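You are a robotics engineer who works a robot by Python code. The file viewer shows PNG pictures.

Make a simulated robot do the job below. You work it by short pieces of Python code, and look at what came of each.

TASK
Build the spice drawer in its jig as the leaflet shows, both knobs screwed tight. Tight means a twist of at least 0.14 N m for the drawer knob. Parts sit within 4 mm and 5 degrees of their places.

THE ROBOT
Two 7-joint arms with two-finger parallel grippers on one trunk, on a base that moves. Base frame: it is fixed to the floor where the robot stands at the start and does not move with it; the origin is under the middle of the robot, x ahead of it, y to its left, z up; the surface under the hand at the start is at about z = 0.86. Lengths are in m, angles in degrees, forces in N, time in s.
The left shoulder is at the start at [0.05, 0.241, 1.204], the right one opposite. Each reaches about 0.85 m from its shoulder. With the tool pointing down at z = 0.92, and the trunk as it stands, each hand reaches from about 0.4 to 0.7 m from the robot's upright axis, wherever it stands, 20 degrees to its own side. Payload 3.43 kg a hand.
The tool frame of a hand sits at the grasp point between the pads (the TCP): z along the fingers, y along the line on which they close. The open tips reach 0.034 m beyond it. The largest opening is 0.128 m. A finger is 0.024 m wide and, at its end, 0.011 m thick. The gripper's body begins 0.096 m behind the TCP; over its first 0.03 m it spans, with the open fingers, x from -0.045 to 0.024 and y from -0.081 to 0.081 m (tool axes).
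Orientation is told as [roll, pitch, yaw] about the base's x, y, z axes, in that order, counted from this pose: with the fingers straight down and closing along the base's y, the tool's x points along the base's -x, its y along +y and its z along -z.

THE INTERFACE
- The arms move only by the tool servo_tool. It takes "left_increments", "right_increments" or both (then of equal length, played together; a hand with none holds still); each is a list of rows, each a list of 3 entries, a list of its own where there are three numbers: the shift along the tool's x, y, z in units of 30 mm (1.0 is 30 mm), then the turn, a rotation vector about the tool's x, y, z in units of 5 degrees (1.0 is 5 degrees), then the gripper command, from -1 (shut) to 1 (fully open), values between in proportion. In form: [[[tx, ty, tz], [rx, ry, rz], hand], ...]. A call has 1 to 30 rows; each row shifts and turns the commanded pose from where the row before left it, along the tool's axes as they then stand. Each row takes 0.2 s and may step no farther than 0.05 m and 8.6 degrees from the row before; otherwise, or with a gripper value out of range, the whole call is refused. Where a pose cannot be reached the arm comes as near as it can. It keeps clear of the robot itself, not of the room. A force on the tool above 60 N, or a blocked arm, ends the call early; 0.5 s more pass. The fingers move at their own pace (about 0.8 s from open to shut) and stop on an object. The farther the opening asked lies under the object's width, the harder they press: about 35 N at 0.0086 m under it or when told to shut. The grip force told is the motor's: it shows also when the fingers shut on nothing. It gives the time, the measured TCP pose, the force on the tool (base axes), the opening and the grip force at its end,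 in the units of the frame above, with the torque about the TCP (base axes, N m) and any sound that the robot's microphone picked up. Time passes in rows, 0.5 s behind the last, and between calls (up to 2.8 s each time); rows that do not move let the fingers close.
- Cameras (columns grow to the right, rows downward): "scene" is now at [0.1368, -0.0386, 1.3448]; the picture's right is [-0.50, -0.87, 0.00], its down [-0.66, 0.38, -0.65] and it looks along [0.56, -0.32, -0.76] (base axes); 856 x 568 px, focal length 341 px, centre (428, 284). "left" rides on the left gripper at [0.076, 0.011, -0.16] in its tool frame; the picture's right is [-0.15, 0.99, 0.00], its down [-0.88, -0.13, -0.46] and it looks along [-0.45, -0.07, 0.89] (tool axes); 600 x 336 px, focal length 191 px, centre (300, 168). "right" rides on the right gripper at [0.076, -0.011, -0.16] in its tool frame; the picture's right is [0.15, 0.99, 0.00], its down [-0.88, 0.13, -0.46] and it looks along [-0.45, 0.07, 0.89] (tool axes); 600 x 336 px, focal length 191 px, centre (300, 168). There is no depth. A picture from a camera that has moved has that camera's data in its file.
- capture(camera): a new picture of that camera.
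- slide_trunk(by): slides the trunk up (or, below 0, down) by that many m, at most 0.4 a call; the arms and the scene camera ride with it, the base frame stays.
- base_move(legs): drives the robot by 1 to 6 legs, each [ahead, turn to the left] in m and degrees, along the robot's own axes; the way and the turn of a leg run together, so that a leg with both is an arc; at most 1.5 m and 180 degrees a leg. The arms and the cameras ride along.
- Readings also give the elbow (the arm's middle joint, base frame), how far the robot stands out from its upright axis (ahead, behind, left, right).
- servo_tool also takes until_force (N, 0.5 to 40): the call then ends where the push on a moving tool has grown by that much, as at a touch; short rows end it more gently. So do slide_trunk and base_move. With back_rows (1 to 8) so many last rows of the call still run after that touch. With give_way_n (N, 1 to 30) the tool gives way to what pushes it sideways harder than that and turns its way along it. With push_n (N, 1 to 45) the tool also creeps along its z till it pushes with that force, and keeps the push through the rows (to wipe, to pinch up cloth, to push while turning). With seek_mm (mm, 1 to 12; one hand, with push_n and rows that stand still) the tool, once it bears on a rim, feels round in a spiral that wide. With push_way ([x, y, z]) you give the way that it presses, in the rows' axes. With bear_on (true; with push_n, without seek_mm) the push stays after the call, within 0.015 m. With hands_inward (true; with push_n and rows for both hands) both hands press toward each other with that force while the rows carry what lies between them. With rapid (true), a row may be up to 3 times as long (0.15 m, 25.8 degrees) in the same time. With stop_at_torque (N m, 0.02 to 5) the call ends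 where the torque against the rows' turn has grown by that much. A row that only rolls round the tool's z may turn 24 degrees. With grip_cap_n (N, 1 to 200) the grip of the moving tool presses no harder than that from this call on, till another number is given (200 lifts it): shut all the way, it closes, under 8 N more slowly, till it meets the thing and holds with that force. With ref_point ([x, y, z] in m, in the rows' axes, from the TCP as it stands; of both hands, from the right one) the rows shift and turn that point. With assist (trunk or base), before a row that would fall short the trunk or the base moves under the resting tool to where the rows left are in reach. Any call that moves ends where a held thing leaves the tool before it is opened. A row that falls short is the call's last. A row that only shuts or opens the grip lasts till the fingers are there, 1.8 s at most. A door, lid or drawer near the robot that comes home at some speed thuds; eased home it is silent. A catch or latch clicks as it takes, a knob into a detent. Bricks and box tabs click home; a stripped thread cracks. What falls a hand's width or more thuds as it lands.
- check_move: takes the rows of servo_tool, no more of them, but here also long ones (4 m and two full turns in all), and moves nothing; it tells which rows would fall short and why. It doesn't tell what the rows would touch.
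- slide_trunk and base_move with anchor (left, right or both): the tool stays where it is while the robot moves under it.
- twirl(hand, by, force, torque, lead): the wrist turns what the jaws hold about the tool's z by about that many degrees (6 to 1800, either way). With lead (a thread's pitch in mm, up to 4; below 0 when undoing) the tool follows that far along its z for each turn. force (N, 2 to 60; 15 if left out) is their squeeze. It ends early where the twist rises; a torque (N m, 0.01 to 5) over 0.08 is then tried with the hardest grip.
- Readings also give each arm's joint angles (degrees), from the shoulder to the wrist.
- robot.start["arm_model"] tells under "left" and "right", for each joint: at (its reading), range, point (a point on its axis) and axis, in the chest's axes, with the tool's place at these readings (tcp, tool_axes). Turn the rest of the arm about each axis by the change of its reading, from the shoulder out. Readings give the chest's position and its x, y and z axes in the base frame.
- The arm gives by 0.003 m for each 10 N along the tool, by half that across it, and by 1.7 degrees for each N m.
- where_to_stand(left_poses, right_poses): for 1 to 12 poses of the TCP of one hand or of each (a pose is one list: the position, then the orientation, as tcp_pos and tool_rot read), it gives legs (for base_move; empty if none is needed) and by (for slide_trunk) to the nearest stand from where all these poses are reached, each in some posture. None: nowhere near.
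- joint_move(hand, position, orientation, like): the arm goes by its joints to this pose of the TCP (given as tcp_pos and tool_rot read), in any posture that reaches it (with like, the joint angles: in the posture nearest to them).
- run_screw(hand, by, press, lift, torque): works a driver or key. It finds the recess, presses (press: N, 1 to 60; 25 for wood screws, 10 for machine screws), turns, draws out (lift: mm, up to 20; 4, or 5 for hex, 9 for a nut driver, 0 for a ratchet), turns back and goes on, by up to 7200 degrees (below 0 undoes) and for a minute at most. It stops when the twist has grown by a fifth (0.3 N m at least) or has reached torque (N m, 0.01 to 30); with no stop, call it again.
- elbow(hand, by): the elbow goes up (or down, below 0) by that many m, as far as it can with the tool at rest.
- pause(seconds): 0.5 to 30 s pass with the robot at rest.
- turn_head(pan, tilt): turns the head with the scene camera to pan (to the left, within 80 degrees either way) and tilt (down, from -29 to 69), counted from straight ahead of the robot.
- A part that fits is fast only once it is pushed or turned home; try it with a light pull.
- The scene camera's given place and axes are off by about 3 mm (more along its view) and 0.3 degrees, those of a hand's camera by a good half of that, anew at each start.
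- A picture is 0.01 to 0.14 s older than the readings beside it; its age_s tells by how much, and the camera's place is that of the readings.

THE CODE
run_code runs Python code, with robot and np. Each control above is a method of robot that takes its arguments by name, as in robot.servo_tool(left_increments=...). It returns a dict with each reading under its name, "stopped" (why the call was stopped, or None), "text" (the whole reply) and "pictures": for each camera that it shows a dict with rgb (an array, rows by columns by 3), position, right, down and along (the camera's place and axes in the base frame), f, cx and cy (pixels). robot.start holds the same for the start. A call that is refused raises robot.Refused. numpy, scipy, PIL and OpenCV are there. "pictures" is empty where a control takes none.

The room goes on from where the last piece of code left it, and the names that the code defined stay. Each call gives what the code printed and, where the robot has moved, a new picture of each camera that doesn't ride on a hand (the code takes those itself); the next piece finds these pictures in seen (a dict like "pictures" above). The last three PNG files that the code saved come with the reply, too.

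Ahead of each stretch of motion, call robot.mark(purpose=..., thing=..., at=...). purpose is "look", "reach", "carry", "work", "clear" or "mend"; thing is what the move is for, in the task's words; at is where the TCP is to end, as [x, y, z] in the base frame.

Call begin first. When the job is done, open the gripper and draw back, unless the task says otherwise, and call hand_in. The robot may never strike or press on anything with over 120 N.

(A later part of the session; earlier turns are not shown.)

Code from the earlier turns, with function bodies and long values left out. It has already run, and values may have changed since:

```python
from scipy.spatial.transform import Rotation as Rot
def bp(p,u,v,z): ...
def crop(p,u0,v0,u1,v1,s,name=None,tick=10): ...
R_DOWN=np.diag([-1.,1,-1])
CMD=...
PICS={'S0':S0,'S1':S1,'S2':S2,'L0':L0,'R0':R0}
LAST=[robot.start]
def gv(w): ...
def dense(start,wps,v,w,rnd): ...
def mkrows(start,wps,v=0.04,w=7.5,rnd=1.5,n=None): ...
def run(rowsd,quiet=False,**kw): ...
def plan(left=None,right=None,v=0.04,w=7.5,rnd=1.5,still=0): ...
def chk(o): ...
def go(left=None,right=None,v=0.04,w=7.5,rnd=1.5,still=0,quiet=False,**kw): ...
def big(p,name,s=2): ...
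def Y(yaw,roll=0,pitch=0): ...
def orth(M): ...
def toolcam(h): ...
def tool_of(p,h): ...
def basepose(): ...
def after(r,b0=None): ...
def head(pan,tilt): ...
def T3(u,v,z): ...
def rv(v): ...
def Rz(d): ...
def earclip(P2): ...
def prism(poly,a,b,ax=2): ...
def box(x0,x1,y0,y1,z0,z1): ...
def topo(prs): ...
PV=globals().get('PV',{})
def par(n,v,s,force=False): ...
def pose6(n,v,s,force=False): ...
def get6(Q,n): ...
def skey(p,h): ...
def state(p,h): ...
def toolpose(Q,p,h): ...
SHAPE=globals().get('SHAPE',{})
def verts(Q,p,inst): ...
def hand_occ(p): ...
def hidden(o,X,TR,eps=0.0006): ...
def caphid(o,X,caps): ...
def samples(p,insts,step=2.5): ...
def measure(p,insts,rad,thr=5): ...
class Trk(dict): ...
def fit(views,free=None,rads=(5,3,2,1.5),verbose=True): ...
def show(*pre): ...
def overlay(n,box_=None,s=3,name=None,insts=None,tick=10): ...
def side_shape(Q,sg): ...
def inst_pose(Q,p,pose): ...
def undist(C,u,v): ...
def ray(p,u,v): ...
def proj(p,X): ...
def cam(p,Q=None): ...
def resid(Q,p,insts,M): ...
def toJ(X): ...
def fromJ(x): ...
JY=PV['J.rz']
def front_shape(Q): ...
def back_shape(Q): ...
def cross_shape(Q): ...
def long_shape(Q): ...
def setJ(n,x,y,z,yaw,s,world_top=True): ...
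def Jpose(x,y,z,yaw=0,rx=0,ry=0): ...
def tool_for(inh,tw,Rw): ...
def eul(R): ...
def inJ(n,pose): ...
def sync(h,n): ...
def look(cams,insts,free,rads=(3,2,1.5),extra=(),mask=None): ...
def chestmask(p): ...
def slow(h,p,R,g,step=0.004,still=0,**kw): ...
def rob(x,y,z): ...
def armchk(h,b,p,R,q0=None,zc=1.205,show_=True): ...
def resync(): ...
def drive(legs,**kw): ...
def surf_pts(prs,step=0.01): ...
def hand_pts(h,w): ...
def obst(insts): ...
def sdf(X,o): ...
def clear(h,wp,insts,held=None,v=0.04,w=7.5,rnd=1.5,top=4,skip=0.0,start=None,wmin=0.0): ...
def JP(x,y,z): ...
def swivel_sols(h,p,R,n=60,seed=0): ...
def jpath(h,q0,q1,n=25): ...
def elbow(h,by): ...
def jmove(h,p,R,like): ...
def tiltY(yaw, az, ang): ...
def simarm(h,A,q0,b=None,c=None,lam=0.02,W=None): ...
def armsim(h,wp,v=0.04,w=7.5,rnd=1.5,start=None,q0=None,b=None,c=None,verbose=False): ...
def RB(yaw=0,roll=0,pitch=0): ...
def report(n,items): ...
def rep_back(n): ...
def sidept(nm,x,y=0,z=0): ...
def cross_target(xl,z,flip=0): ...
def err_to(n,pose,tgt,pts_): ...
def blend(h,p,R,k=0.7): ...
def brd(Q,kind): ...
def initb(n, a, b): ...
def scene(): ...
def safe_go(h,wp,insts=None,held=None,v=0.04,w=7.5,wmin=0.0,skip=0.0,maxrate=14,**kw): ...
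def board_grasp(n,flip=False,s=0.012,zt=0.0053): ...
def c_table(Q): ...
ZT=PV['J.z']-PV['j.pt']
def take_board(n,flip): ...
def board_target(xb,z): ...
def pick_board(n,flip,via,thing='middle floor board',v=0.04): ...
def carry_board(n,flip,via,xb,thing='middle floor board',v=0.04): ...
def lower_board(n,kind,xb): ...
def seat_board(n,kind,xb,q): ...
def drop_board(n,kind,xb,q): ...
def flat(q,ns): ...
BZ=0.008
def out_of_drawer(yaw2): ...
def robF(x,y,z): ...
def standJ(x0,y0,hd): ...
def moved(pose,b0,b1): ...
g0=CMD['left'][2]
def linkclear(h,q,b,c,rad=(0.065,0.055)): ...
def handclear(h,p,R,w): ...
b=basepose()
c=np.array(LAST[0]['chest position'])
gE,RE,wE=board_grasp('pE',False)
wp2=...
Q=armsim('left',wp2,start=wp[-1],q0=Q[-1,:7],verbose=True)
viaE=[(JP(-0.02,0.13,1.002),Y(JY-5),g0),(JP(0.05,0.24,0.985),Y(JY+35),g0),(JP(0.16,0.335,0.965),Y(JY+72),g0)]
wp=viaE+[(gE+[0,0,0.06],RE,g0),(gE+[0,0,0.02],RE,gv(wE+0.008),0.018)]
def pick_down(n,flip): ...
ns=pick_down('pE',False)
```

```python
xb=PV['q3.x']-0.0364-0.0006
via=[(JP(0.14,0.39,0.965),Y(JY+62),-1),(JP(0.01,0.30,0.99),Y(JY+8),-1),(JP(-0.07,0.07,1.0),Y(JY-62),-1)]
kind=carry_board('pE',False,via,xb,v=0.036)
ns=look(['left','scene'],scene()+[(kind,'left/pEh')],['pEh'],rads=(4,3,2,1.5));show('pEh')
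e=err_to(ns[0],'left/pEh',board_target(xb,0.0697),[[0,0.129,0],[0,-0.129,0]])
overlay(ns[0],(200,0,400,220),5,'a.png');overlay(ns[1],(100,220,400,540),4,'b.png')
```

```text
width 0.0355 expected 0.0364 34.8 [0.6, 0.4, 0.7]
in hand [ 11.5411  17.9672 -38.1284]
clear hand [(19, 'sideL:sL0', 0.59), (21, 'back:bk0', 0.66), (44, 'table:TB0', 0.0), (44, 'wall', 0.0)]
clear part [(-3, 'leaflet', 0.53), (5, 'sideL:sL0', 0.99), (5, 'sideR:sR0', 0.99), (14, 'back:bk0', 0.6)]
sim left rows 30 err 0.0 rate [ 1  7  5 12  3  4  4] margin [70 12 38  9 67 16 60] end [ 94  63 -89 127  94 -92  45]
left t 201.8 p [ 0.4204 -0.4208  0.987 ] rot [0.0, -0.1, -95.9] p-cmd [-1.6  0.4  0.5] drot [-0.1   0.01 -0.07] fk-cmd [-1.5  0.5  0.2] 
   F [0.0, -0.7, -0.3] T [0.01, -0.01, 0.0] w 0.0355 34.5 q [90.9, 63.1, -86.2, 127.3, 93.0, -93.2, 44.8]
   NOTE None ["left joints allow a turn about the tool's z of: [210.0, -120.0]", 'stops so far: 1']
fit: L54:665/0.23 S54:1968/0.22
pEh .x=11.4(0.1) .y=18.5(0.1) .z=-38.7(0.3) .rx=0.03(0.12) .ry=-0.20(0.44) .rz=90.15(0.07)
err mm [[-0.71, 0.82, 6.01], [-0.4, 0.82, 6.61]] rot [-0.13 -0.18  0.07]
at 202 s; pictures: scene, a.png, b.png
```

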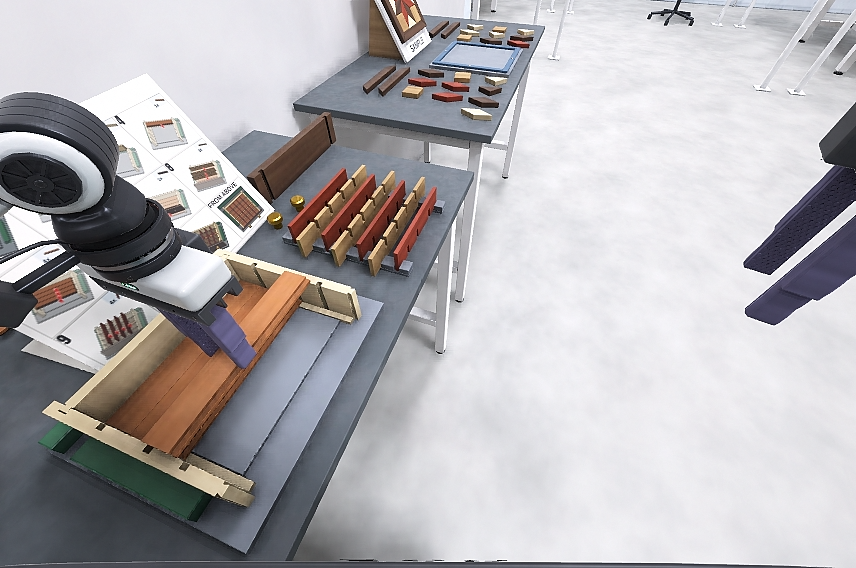

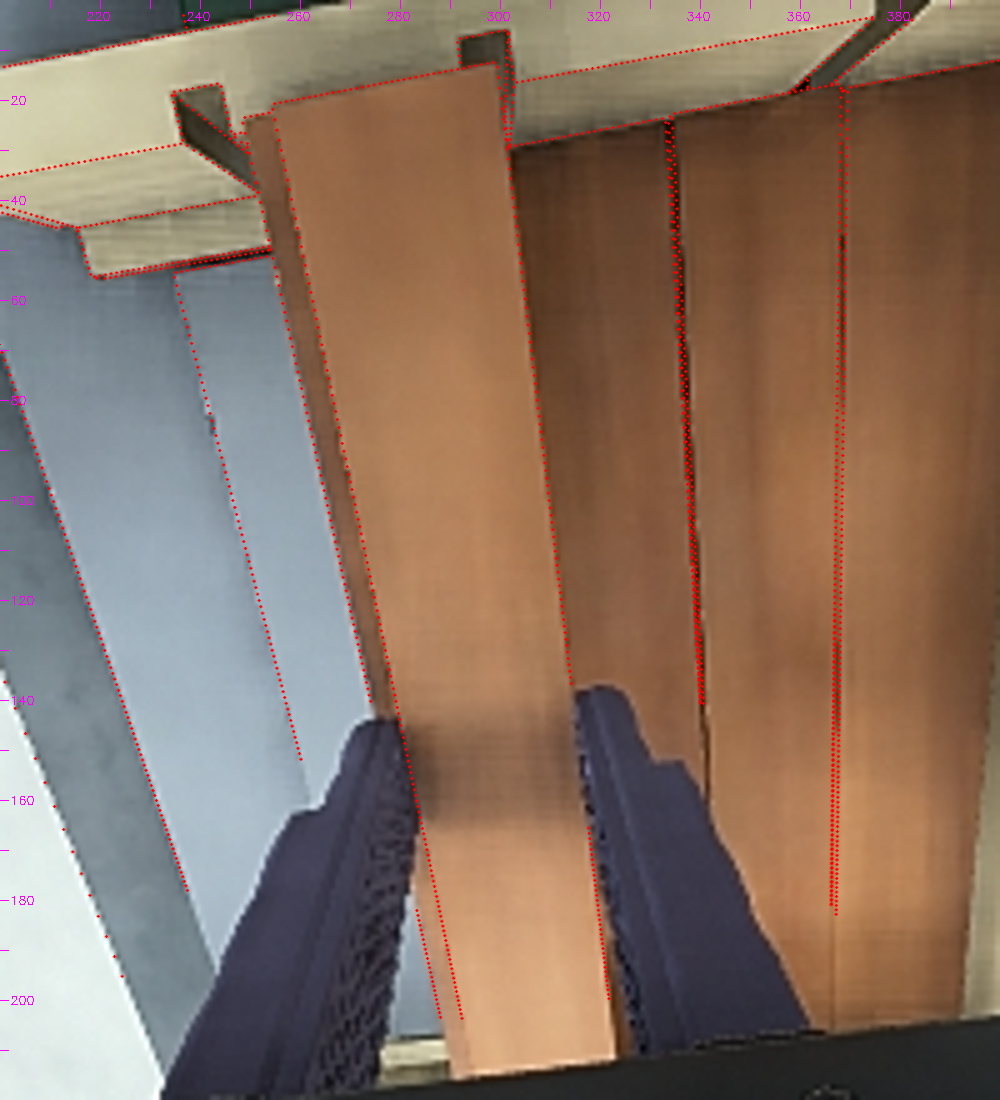

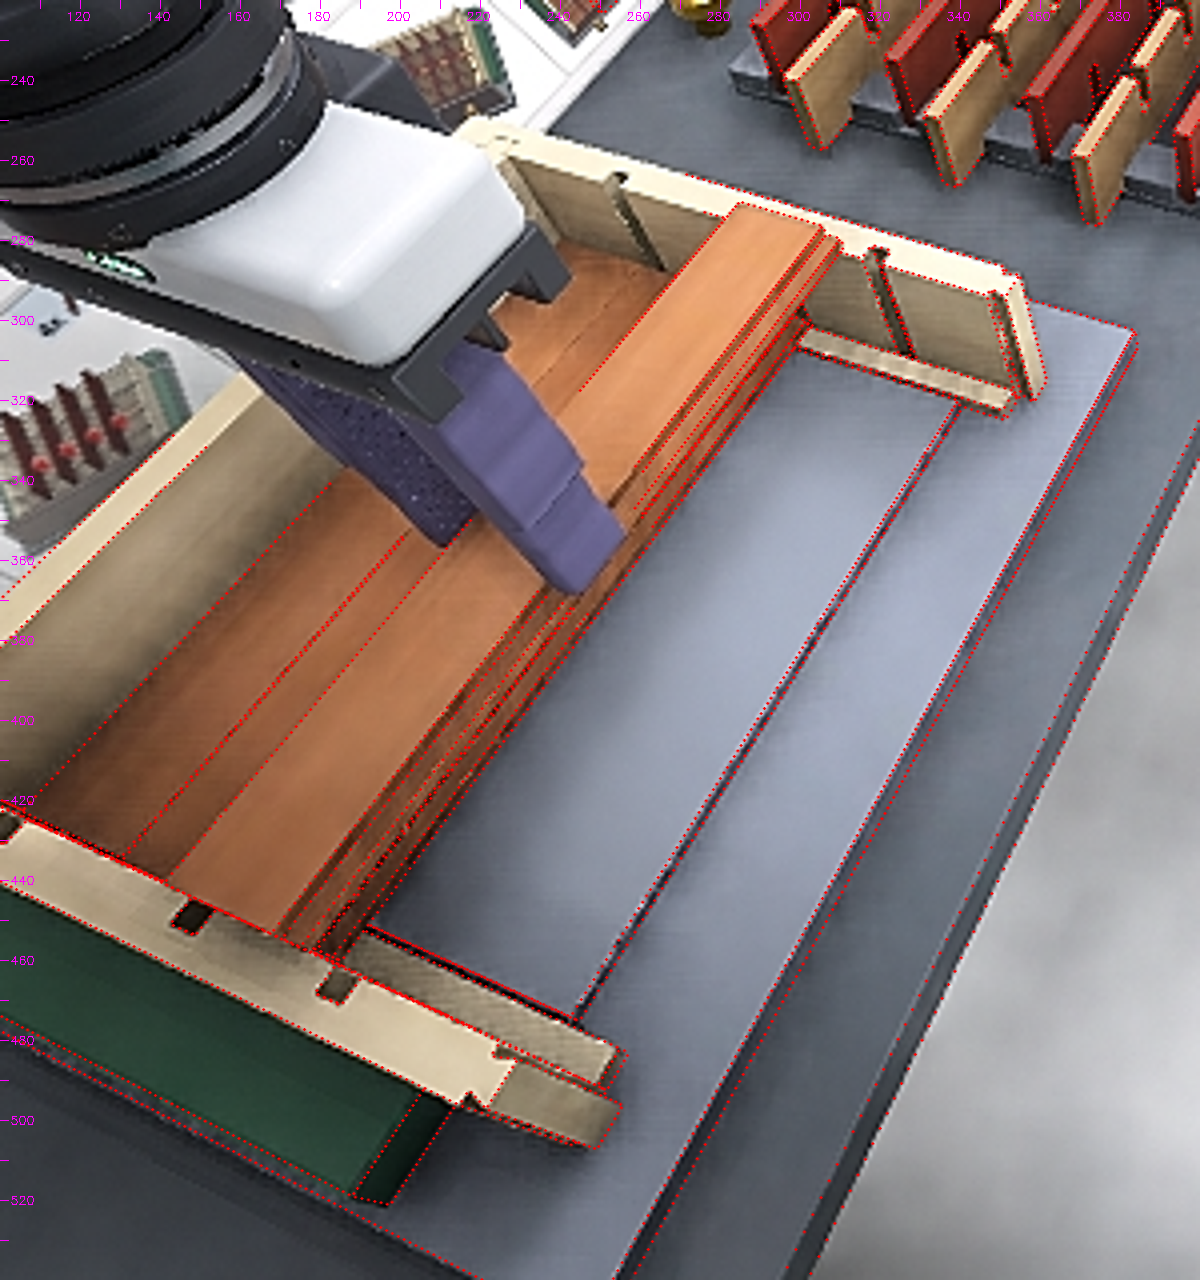

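```python
S=PICS[ns[1]]
crop(S,0,60,360,400,4,'a.png');crop(PICS['S51'],0,60,360,400,4,'b.png');big(PICS[ns[0]],'c.png',2)
print(LAST[0]['text'][-400:])
```

```text
ht_elbow: [-0.3717, -0.4265, 1.2182]
left joints allow a turn about the tool's z of: [210.0, -120.0]
trunk travel left (down, up): [-0.369, 0.032]
robot x, y, heading: [0.0942, -0.1342, -76.4]
stands out: [0.43, 0.28, 0.569, 0.593]
chest position: [0.0968, -0.1321, 1.1999]
chest axes: [[0.2352, -0.972, -0.0001], [0.972, 0.2352, 0.0], [0.0, -0.0001, 1.0]]
head pan, tilt: [0.1, 49.9]
stops so far: 1
at 202 s; pictures: a.png, b.png, c.png
```

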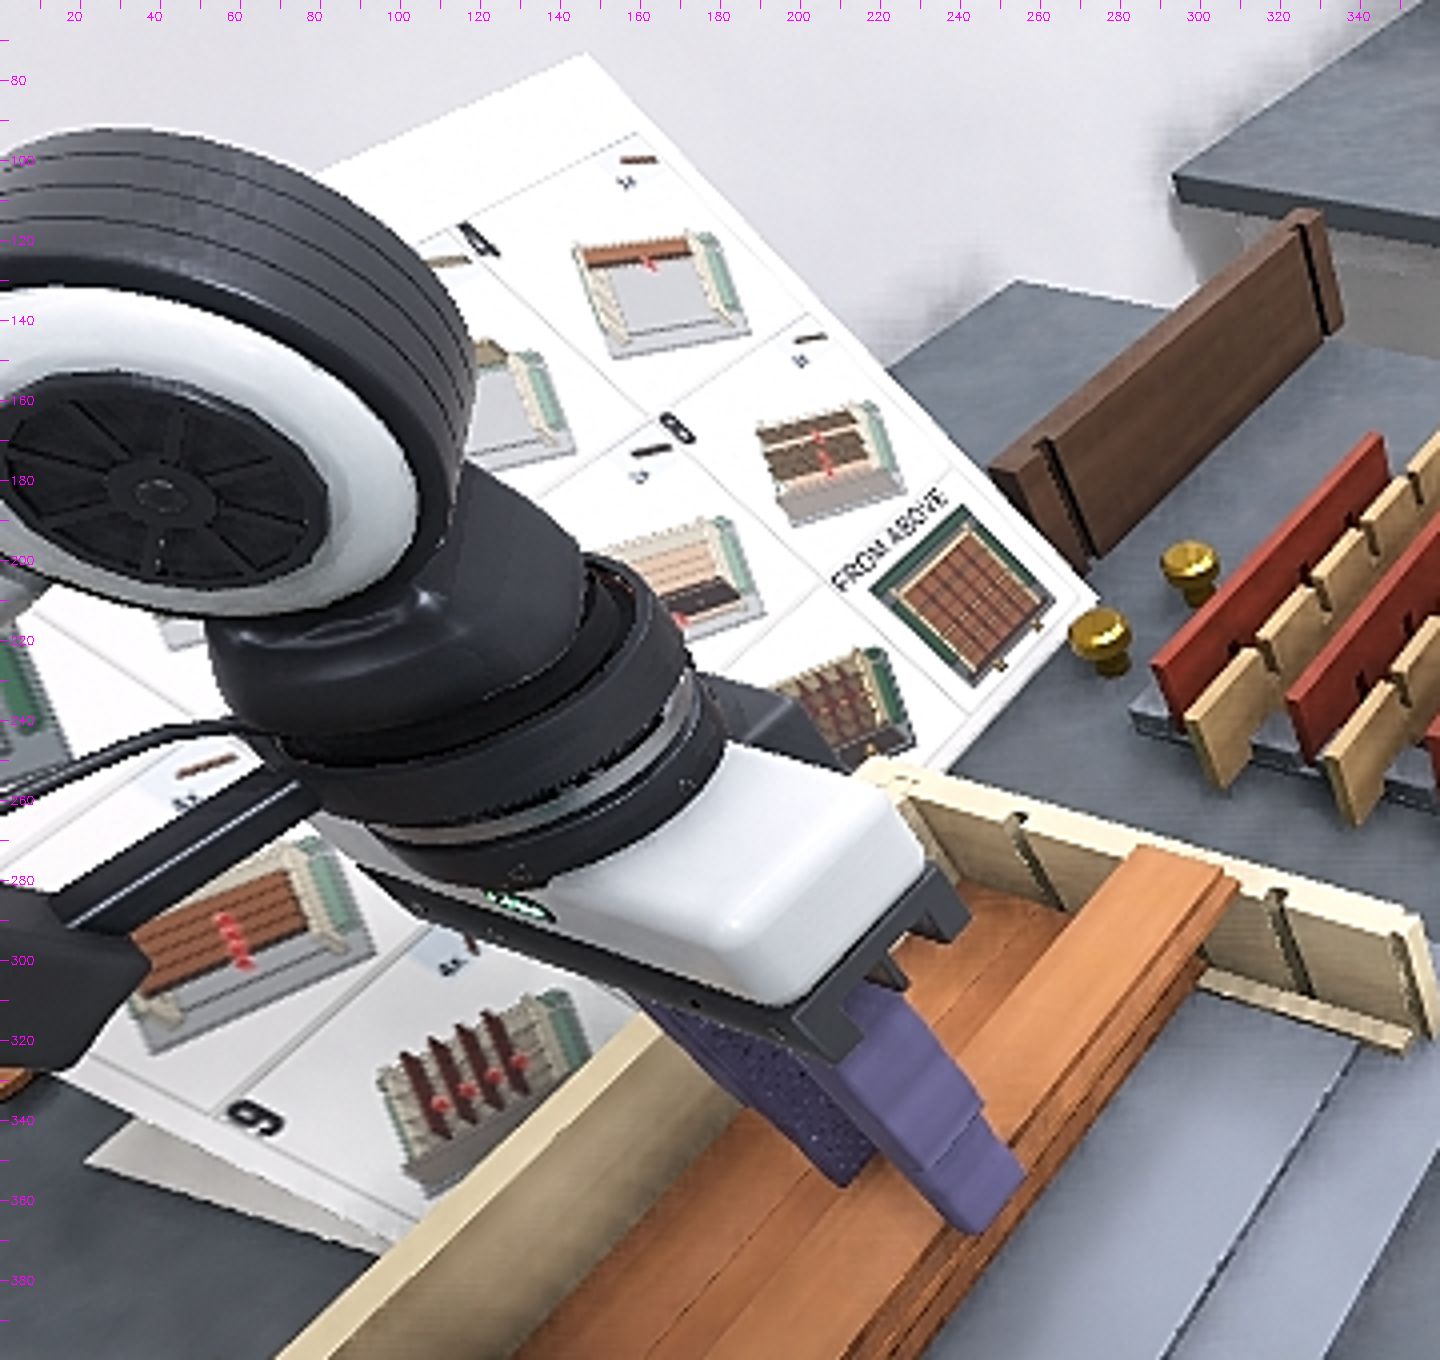

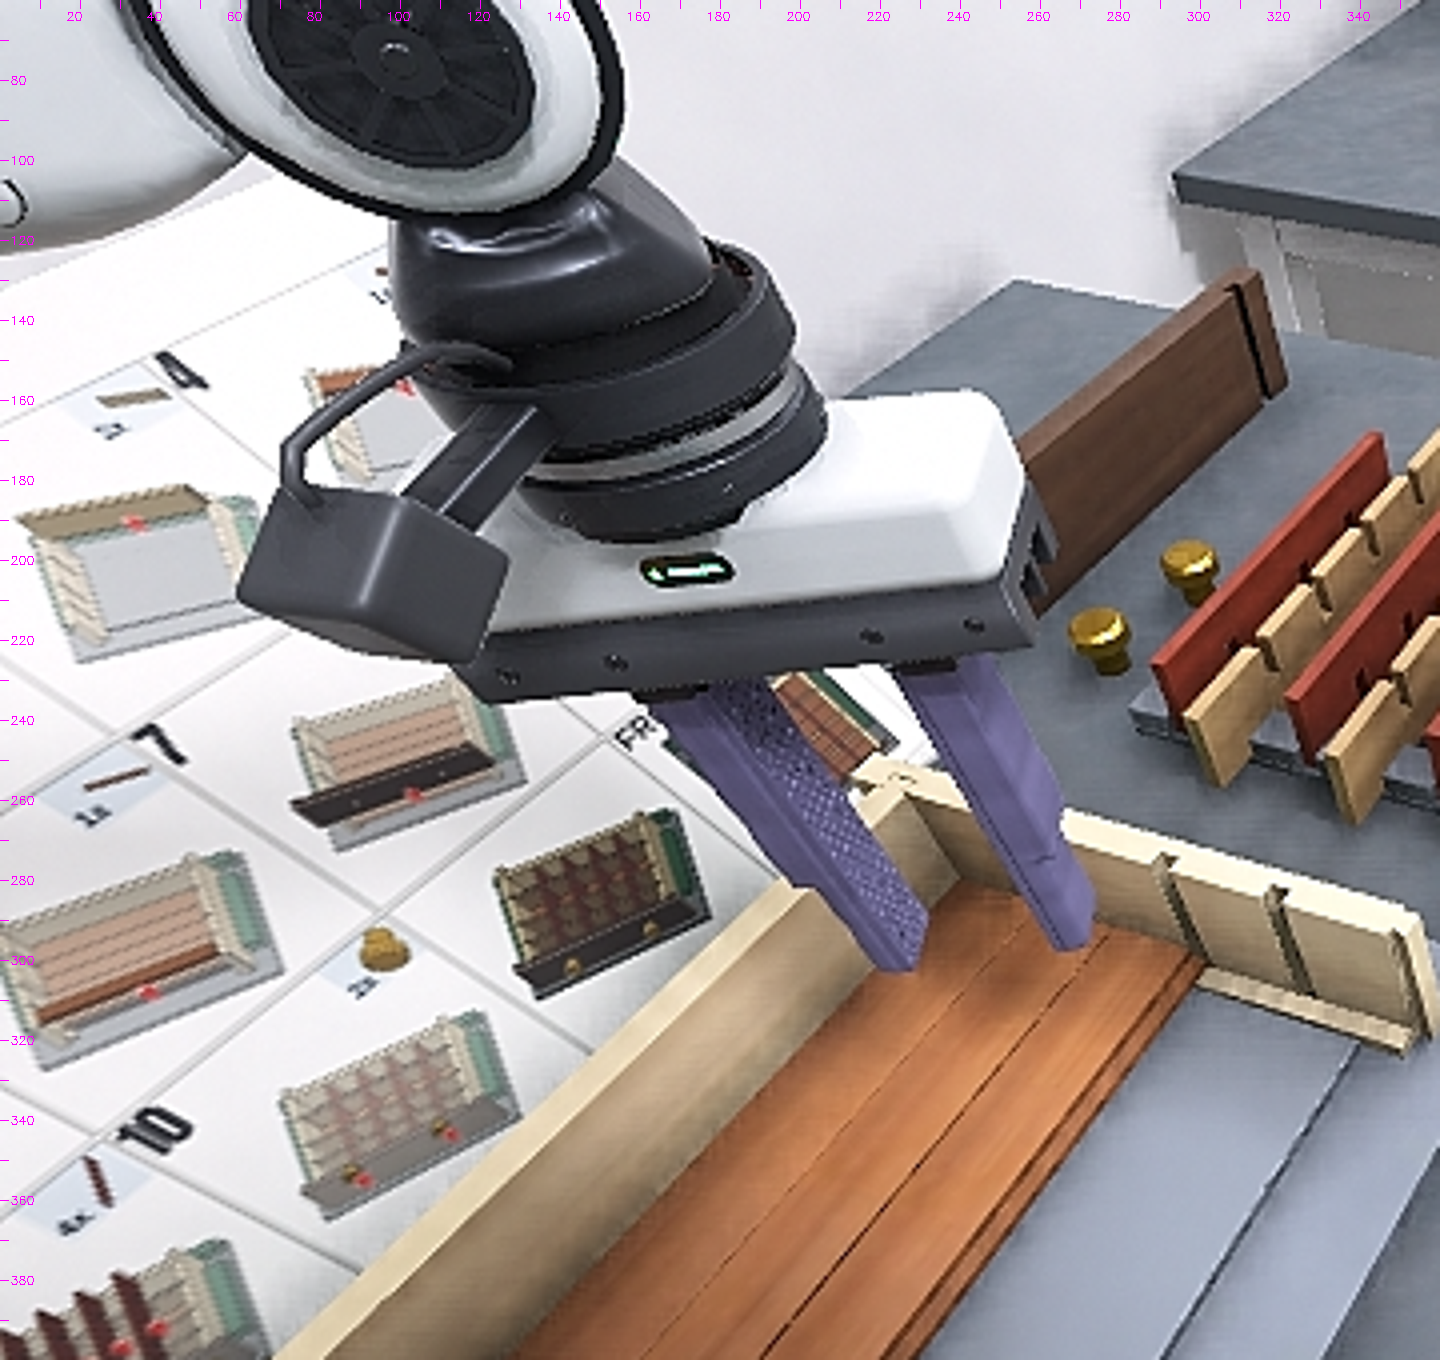

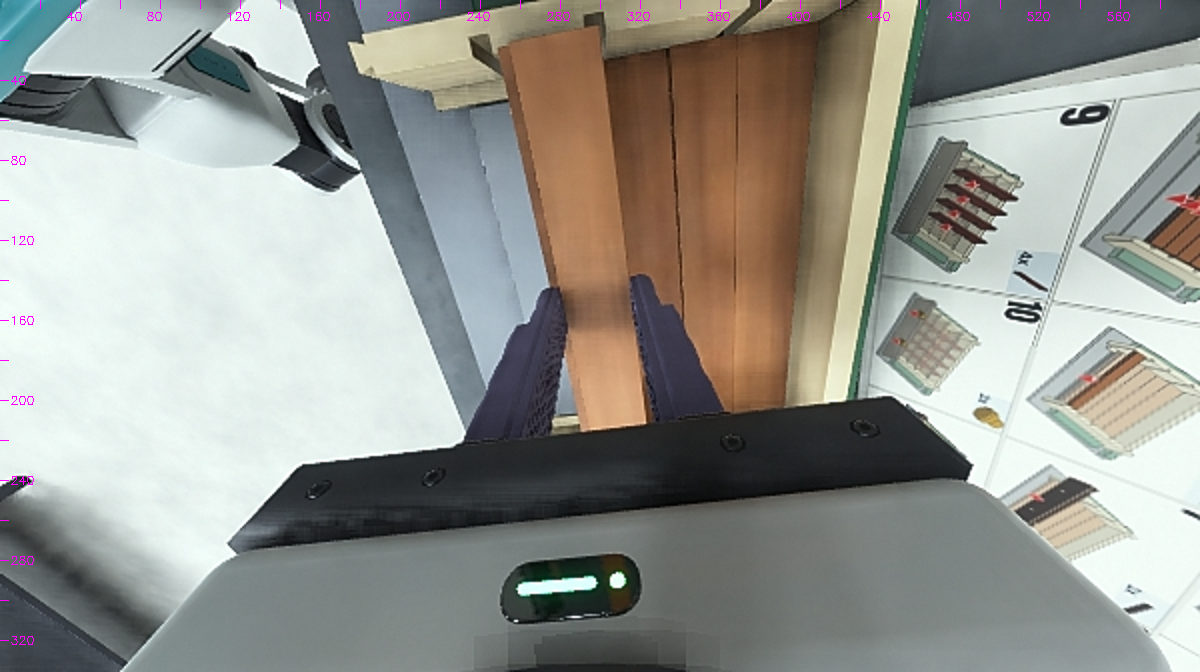

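```python
cS=cam(ns[1])
br=toJ(bp(cS,275.3,209,ZT+0.001));fl=toJ(bp(cS,21.3,350.3,ZT+0.001));tr=toJ(bp(cS,146.5,73,0.8728+0.245))
print('bottom right',br,'foot back left',fl,'top right',tr)
c0=cam('S51');print('before: bottom right',toJ(bp(c0,238,251,ZT+0.001)),'bottom left',toJ(bp(c0,19,459,ZT+.001)))
print('front top corners',toJ(bp(cS,247.3,177,ZT+0.077)),toJ(bp(cS,254,178.5,ZT+0.077)),toJ(bp(cS,325,112.3,ZT+0.077)),toJ(bp(cS,330.5,113.3,ZT+0.077)))
print('F corner',toJ(bp(cS,6,327,ZT+0.01)),toJ(bp(cS,0,335,ZT)))
def clear(h,wp,insts,held=None,v=0.04,w=7.5,rnd=1.5,top=4,skip=0.0,start=None,wmin=0.0):
    A,_=dense(start or CMD[h],wp,v,w,rnd);O=obst(insts);res={}
    if held:
        t,R=get6(PV,held[1]);HP=(surf_pts(SHAPE[held[0]](PV))@R.T+t)@R_DOWN
    A=A[int(skip*len(A))::2]
    for i,a in enumerate(A):
        R=Rot.from_quat(a[3:7]).as_matrix();sets={'hand':hand_pts(h,max(wmin,(a[7]+1)*0.064))}
        if held: sets['part']=HP
        for sn,X in sets.items():
            X=X@R.T+a[:3]
            for k,o in O.items():
                d=sdf(X,o).min()
                if d<res.get((sn,k),(9,))[0]: res[(sn,k)]=(d,i/len(A))
    for sn in('hand','part'):
        l=sorted([(round(d*1e3),k[1],round(s,2)) for k,(d,s) in res.items() if k[0]==sn])[:top]
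        if l: print('clear',sn,l)
    return res
def safe_go(h,wp,insts=None,held=None,v=0.04,w=7.5,wmin=0.0,skip=0.0,maxrate=14,near=(),mid=0.012,dry=False,**kw):
    res=clear(h,wp,insts or scene(),held,v=v,w=w,wmin=wmin,skip=skip);Q=armsim(h,wp,v=v,w=w)
    o=plan(**{h:wp},v=v,w=w);c=chk({h:o[h][:30]});rate=np.abs(np.diff(Q[:,:7],axis=0)).max()*4
    bad=[(k,round(d*1e3,1),round(s,2)) for k,(d,s) in res.items() if d<(mid if 0.1<s<0.9 else 0.002) and not any(x in k[1] for x in near)]
    if bad or not c.startswith('every') or Q[:,7].max()>1 or rate>maxrate: raise RuntimeError('path not taken: '+c+' rate %.0f'%rate+' '+str(bad))
    if dry: return Q
    return go(**{h:wp},v=v,w=w,**kw)
```

```text
bottom right [ 0.0652 -0.3474 -0.0114] foot back left [ 0.225   0.0916 -0.0114] top right [ 0.2366 -0.3483  0.245 ]
before: bottom right [ 0.0524 -0.207  -0.0114] bottom left [ 0.0603  0.2    -0.0114]
front top corners [ 0.102  -0.3441  0.0646] [ 0.0851 -0.3442  0.0646] [ 0.1094 -0.6729  0.0646] [ 0.0923 -0.6725  0.0646]
F corner [ 0.2809  0.0714 -0.0024] [ 0.2893  0.084  -0.0124]
at 202 s; pictures: none, as the robot has not moved
```

```python
LF0={k:PV[k] for k in PV if k.startswith('lf.')}
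PV['lf.yl']=0.088;PV['lf.yr']=-0.348
p=JP(0.0887,-0.5085,0);pose6('f0',[p[0],p[1],0,0,0,JY+180+1.3],[.004,.004,0,0,0,1],True)
fit([ns[1]],free=['f0'],rads=(4,3,2,1.5));show('f0');print(inJ(ns[1],'top/f0'))
n2=lower_board('pE',kind,xb)
overlay(n2[0],(200,0,400,220),5,'a.png');overlay(n2[1],(100,90,400,540),3,'b.png')
```

```text
fit: S54:1975/0.19
f0 .x=624.1(0.2) .y=-965.6(0.4) .z=0.0(0.0) .rx=0.00(0.00) .ry=0.00(0.00) .rz=175.38(0.10)
(array([  89.48, -509.36,  -12.41]), array([   0.  ,    0.  , -178.79]))
fit: L55:664/0.23 S55:1974/0.19
sync left true-cmd [-0.7   0.91  0.97] [-0.16  0.03 -0.08]
pEh .x=11.4(0.1) .y=18.5(0.1) .z=-38.7(0.3) .rx=0.01(0.12) .ry=-0.21(0.44) .rz=90.15(0.07)
err mm [[-0.71, 0.85, 5.98], [-0.41, 0.85, 6.65]] rot [-0.15 -0.2   0.07]
left t 203.3 p [ 0.4245 -0.422   0.9798] rot [-0.2, 0.0, -95.9] p-cmd [ 2.7 -0.9 51.3] drot [0.04 0.02 0.07] fk-cmd [ 0.7 -1.3 49.9] 
   F [0.2, 0.7, -0.3] T [0.06, 0.0, 0.01] w 0.0355 35.3 q [89.7, 63.1, -86.6, 126.6, 92.0, -92.5, 44.1]
   NOTE stopped in row 5 (left hand): the force on the tool changed by as much as was asked; the commanded pose now lies on the row's line, as far along as the tool got ["left joints allow a turn about the tool's z of: [210.0, -120.0]", 'stops so far: 1', "stopped in row 5 (left hand): the force on the tool changed by as much as was asked; the commanded pose now lies on the row's line, as far along as the tool got"]
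fit: L56:648/0.22 S56:1936/0.18 L55:664/0.23 S55:1980/0.19
sync left true-cmd [-1.23 -0.44 -0.32] [0.03 0.03 0.04]
pEh .x=11.4(0.1) .y=18.5(0.1) .z=-38.7(0.2) .rx=-0.03(0.09) .ry=-0.36(0.33) .rz=90.14(0.05)
err mm [[1.22, -0.99, 54.93], [1.74, -0.99, 54.95]] rot [-0.   -0.13  0.12]
at 203 s; pictures: scene, a.png, b.png
```

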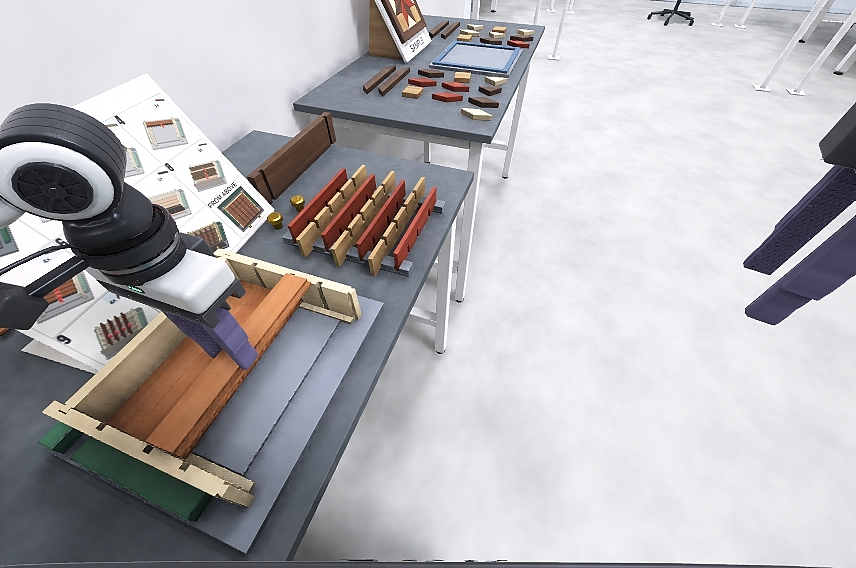

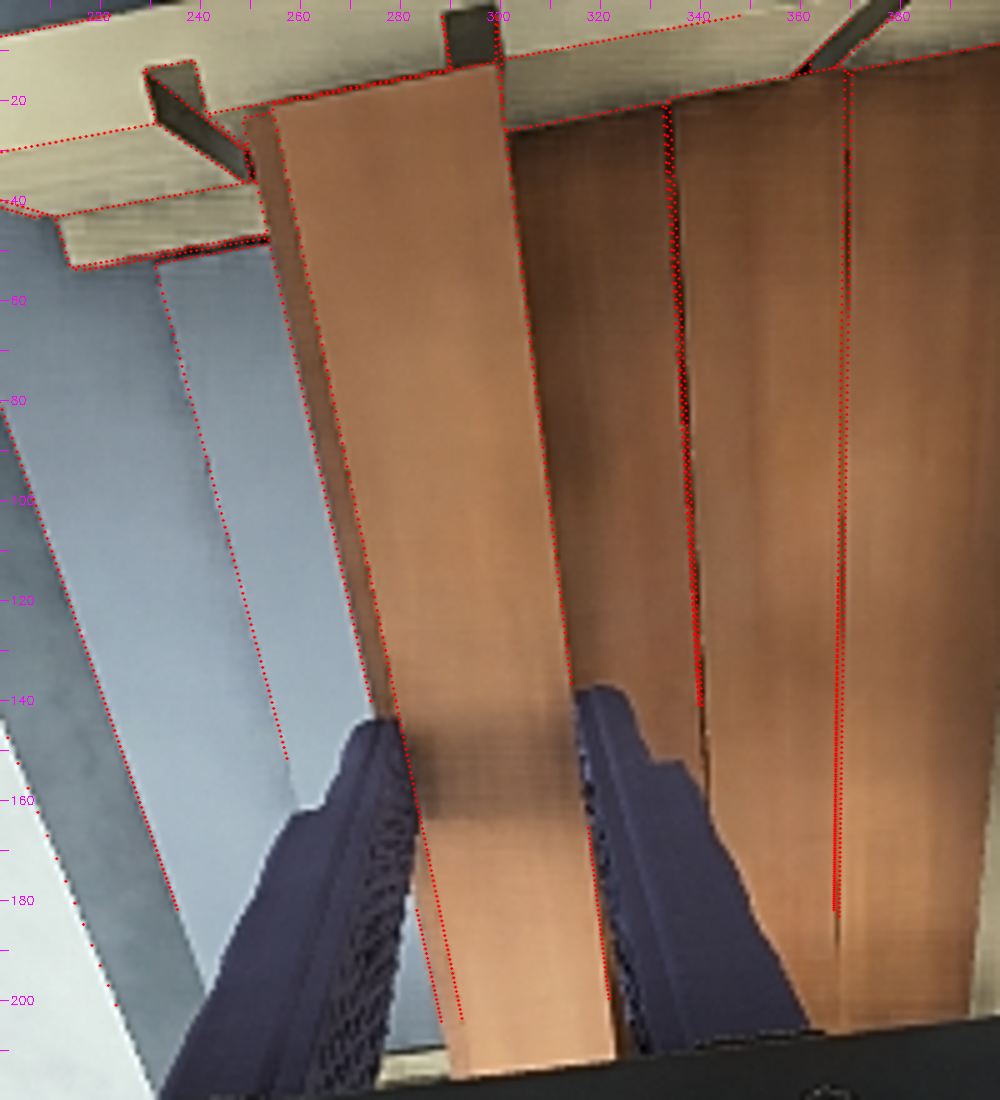

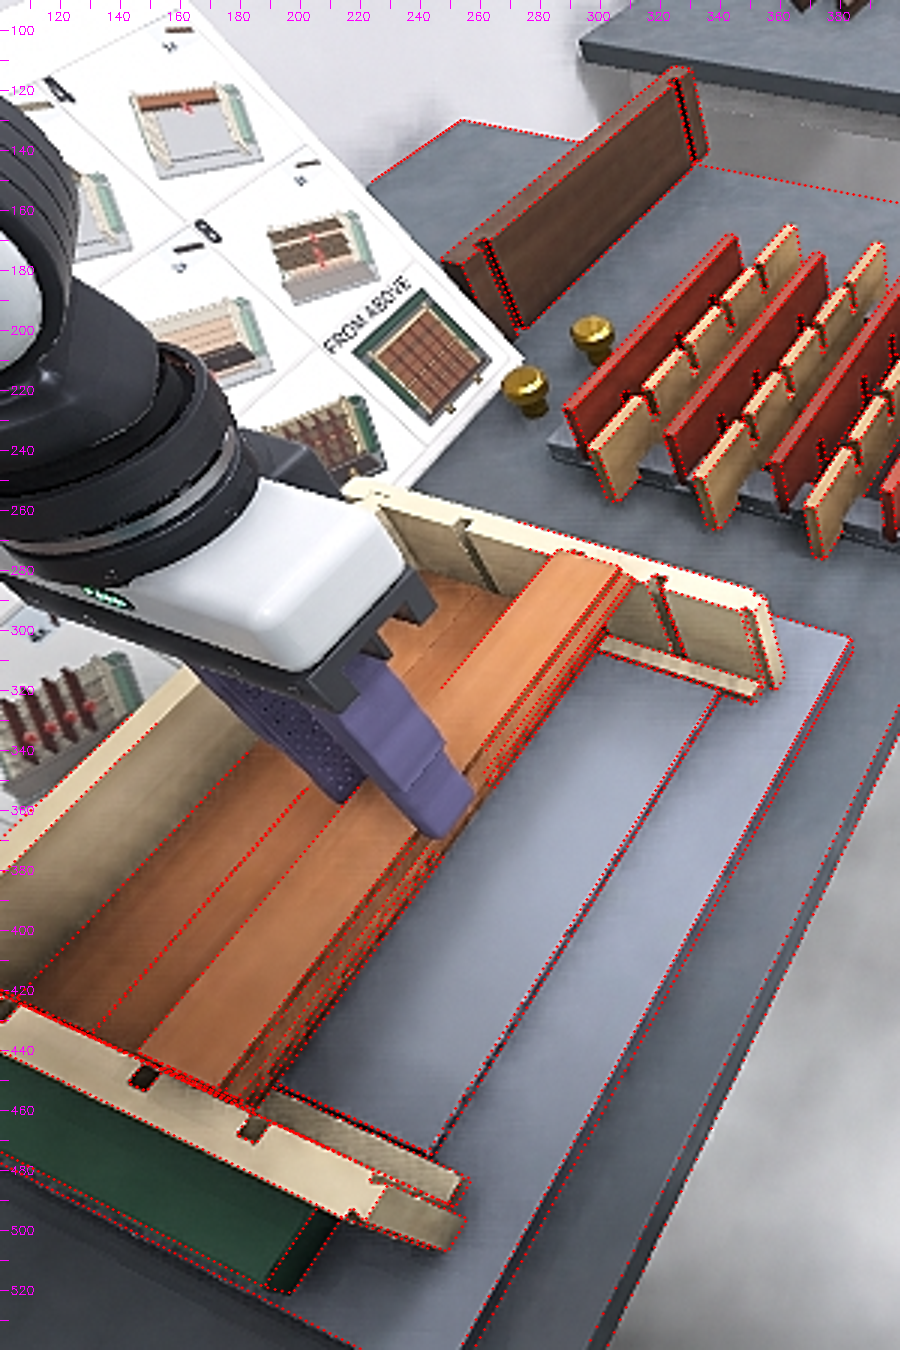

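```python
p1,R1=blend('left',*tool_for('pEh',*board_target(xb,0.0697+0.0005)),0.75)
p2=p1-[0,0,0.0697+0.0005-(BZ+0.005+0.005)]
rows=mkrows(CMD['left'],[(p1,R1,-1,0.0012),(p1-[0,0,0.005],R1,-1,0.002),(p2,R1,-1,0.005)],rnd=0)
r=run({'left':rows},until_force=2,quiet=True)
n2=look(['left','scene'],scene()+[(kind,'left/pEh')],['pEh'],rads=(3,2,1.5));sync('left',n2[0]);show('pEh')
e=err_to(n2[0],'left/pEh',board_target(xb,BZ+0.005),[[0,0.129,0],[0,-0.129,0]])
overlay(n2[0],(200,0,400,220),5,'a.png')
```

```text
fit: L57:508/0.19 S57:1766/0.18
sync left true-cmd [-1.14  0.21 -0.08] [-0.08 -0.08  0.16]
pEh .x=11.4(0.1) .y=18.4(0.1) .z=-38.9(0.3) .rx=-0.03(0.19) .ry=-0.02(0.73) .rz=90.09(0.09)
err mm [[-1.1, -0.1, 4.65], [-0.48, -0.1, 4.95]] rot [-0.07  0.22  0.14]
at 207 s; pictures: scene, a.png
```

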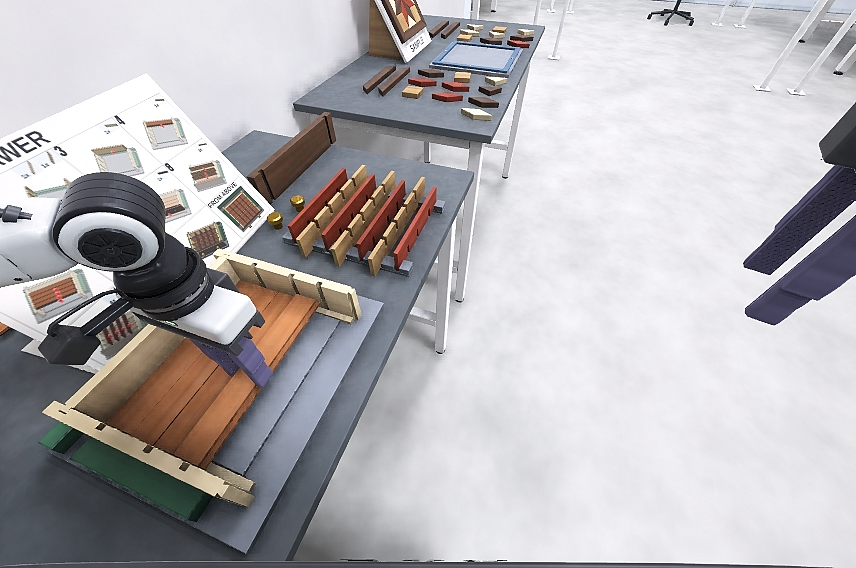

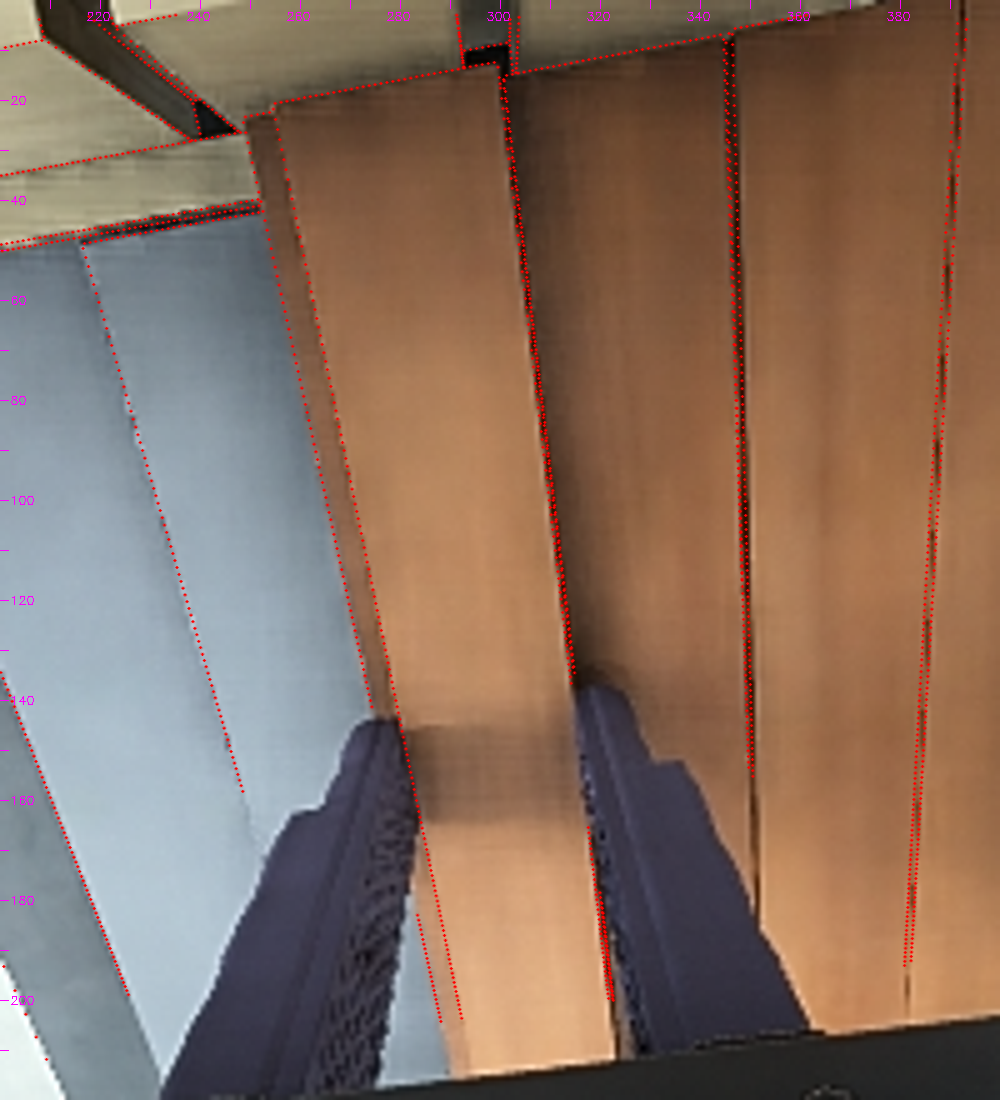

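```python
def seat_board(n,kind,xb,q,k=0.45):
    p1,R1=blend('left',*tool_for(n+'h',*board_target(xb,BZ+0.005-0.002)),k)
    p0=CMD['left'][0];pm=np.r_[p1[:2],p0[2]-0.0015]
    rows=mkrows(CMD['left'],[(pm,R1,-1,0.001),(p1,R1,-1,0.0012)],rnd=0)+[[[0,0,0],[0,0,0],-1]]
    r=run({'left':rows},until_force=1.5,quiet=True);print(r['left_force'])
    ns=look(['left','scene'],scene()+[(kind,'left/'+n+'h')],[],rads=(2,1.5));sync('left',ns[0])
    e=err_to(ns[0],'left/'+n+'h',board_target(xb,BZ+0.005),[[0,0.129,0],[0,-0.129,0]])
    return e
e=seat_board('pE',kind,xb,'q4')
if e[:,0].max()<0.7 and e[:,0].min()>-1.6 and abs(e[:,2]).max()<2:
    robot.mark(purpose='clear',thing='middle floor board',at=CMD['left'][0].tolist())
    ns=drop_board('pE',kind,xb+e[:,0].mean()/1e3,'q4')
```

```text
left t 208.6 p [ 0.422  -0.4222  0.924 ] rot [-0.2, 0.0, -95.8] p-cmd [ 0.5 -0.9  1.3] drot [0.01 0.06 0.04] fk-cmd [-0.6 -0.2  0.9] 
   F [0.6, 0.6, 0.8] T [-0.04, -0.02, -0.01] w 0.0355 35.0 q [82.7, 62.8, -90.2, 126.5, 83.4, -86.5, 44.5]
   NOTE stopped in row 7 (left hand): the force on the tool changed by as much as was asked; the commanded pose now lies on the row's line, as far along as the tool got ["left joints allow a turn about the tool's z of: [210.0, -120.0]", 'stops so far: 1', "stopped in row 7 (left hand): the force on the tool changed by as much as was asked; the commanded pose now lies on the row's line, as far along as the tool got"]
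[0.6, 0.6, 0.8]
fit: L58:492/0.16 S58:1746/0.18
sync left true-cmd [-0.85  0.96  0.26] [-0.04  0.02 -0.02]
err mm [[-1.04, 0.0, -0.6], [-0.61, 0.0, -0.29]] rot [-0.07  0.2   0.09]
[0.4, -0.2, 0.5] 0.0423 []
fit: L59:485/0.19 S59:1705/0.19
sync left true-cmd [-0.02 -0.06  0.02] [ 0.    0.01 -0.01]
q4 .x=-149.5(0.2) .y=0.3(0.3) .z=7.5(0.8) .rx=0.10(0.45) .ry=0.35(1.23) .rz=0.10(0.14)
at 209 s; pictures: scene, a.png, b.png
```

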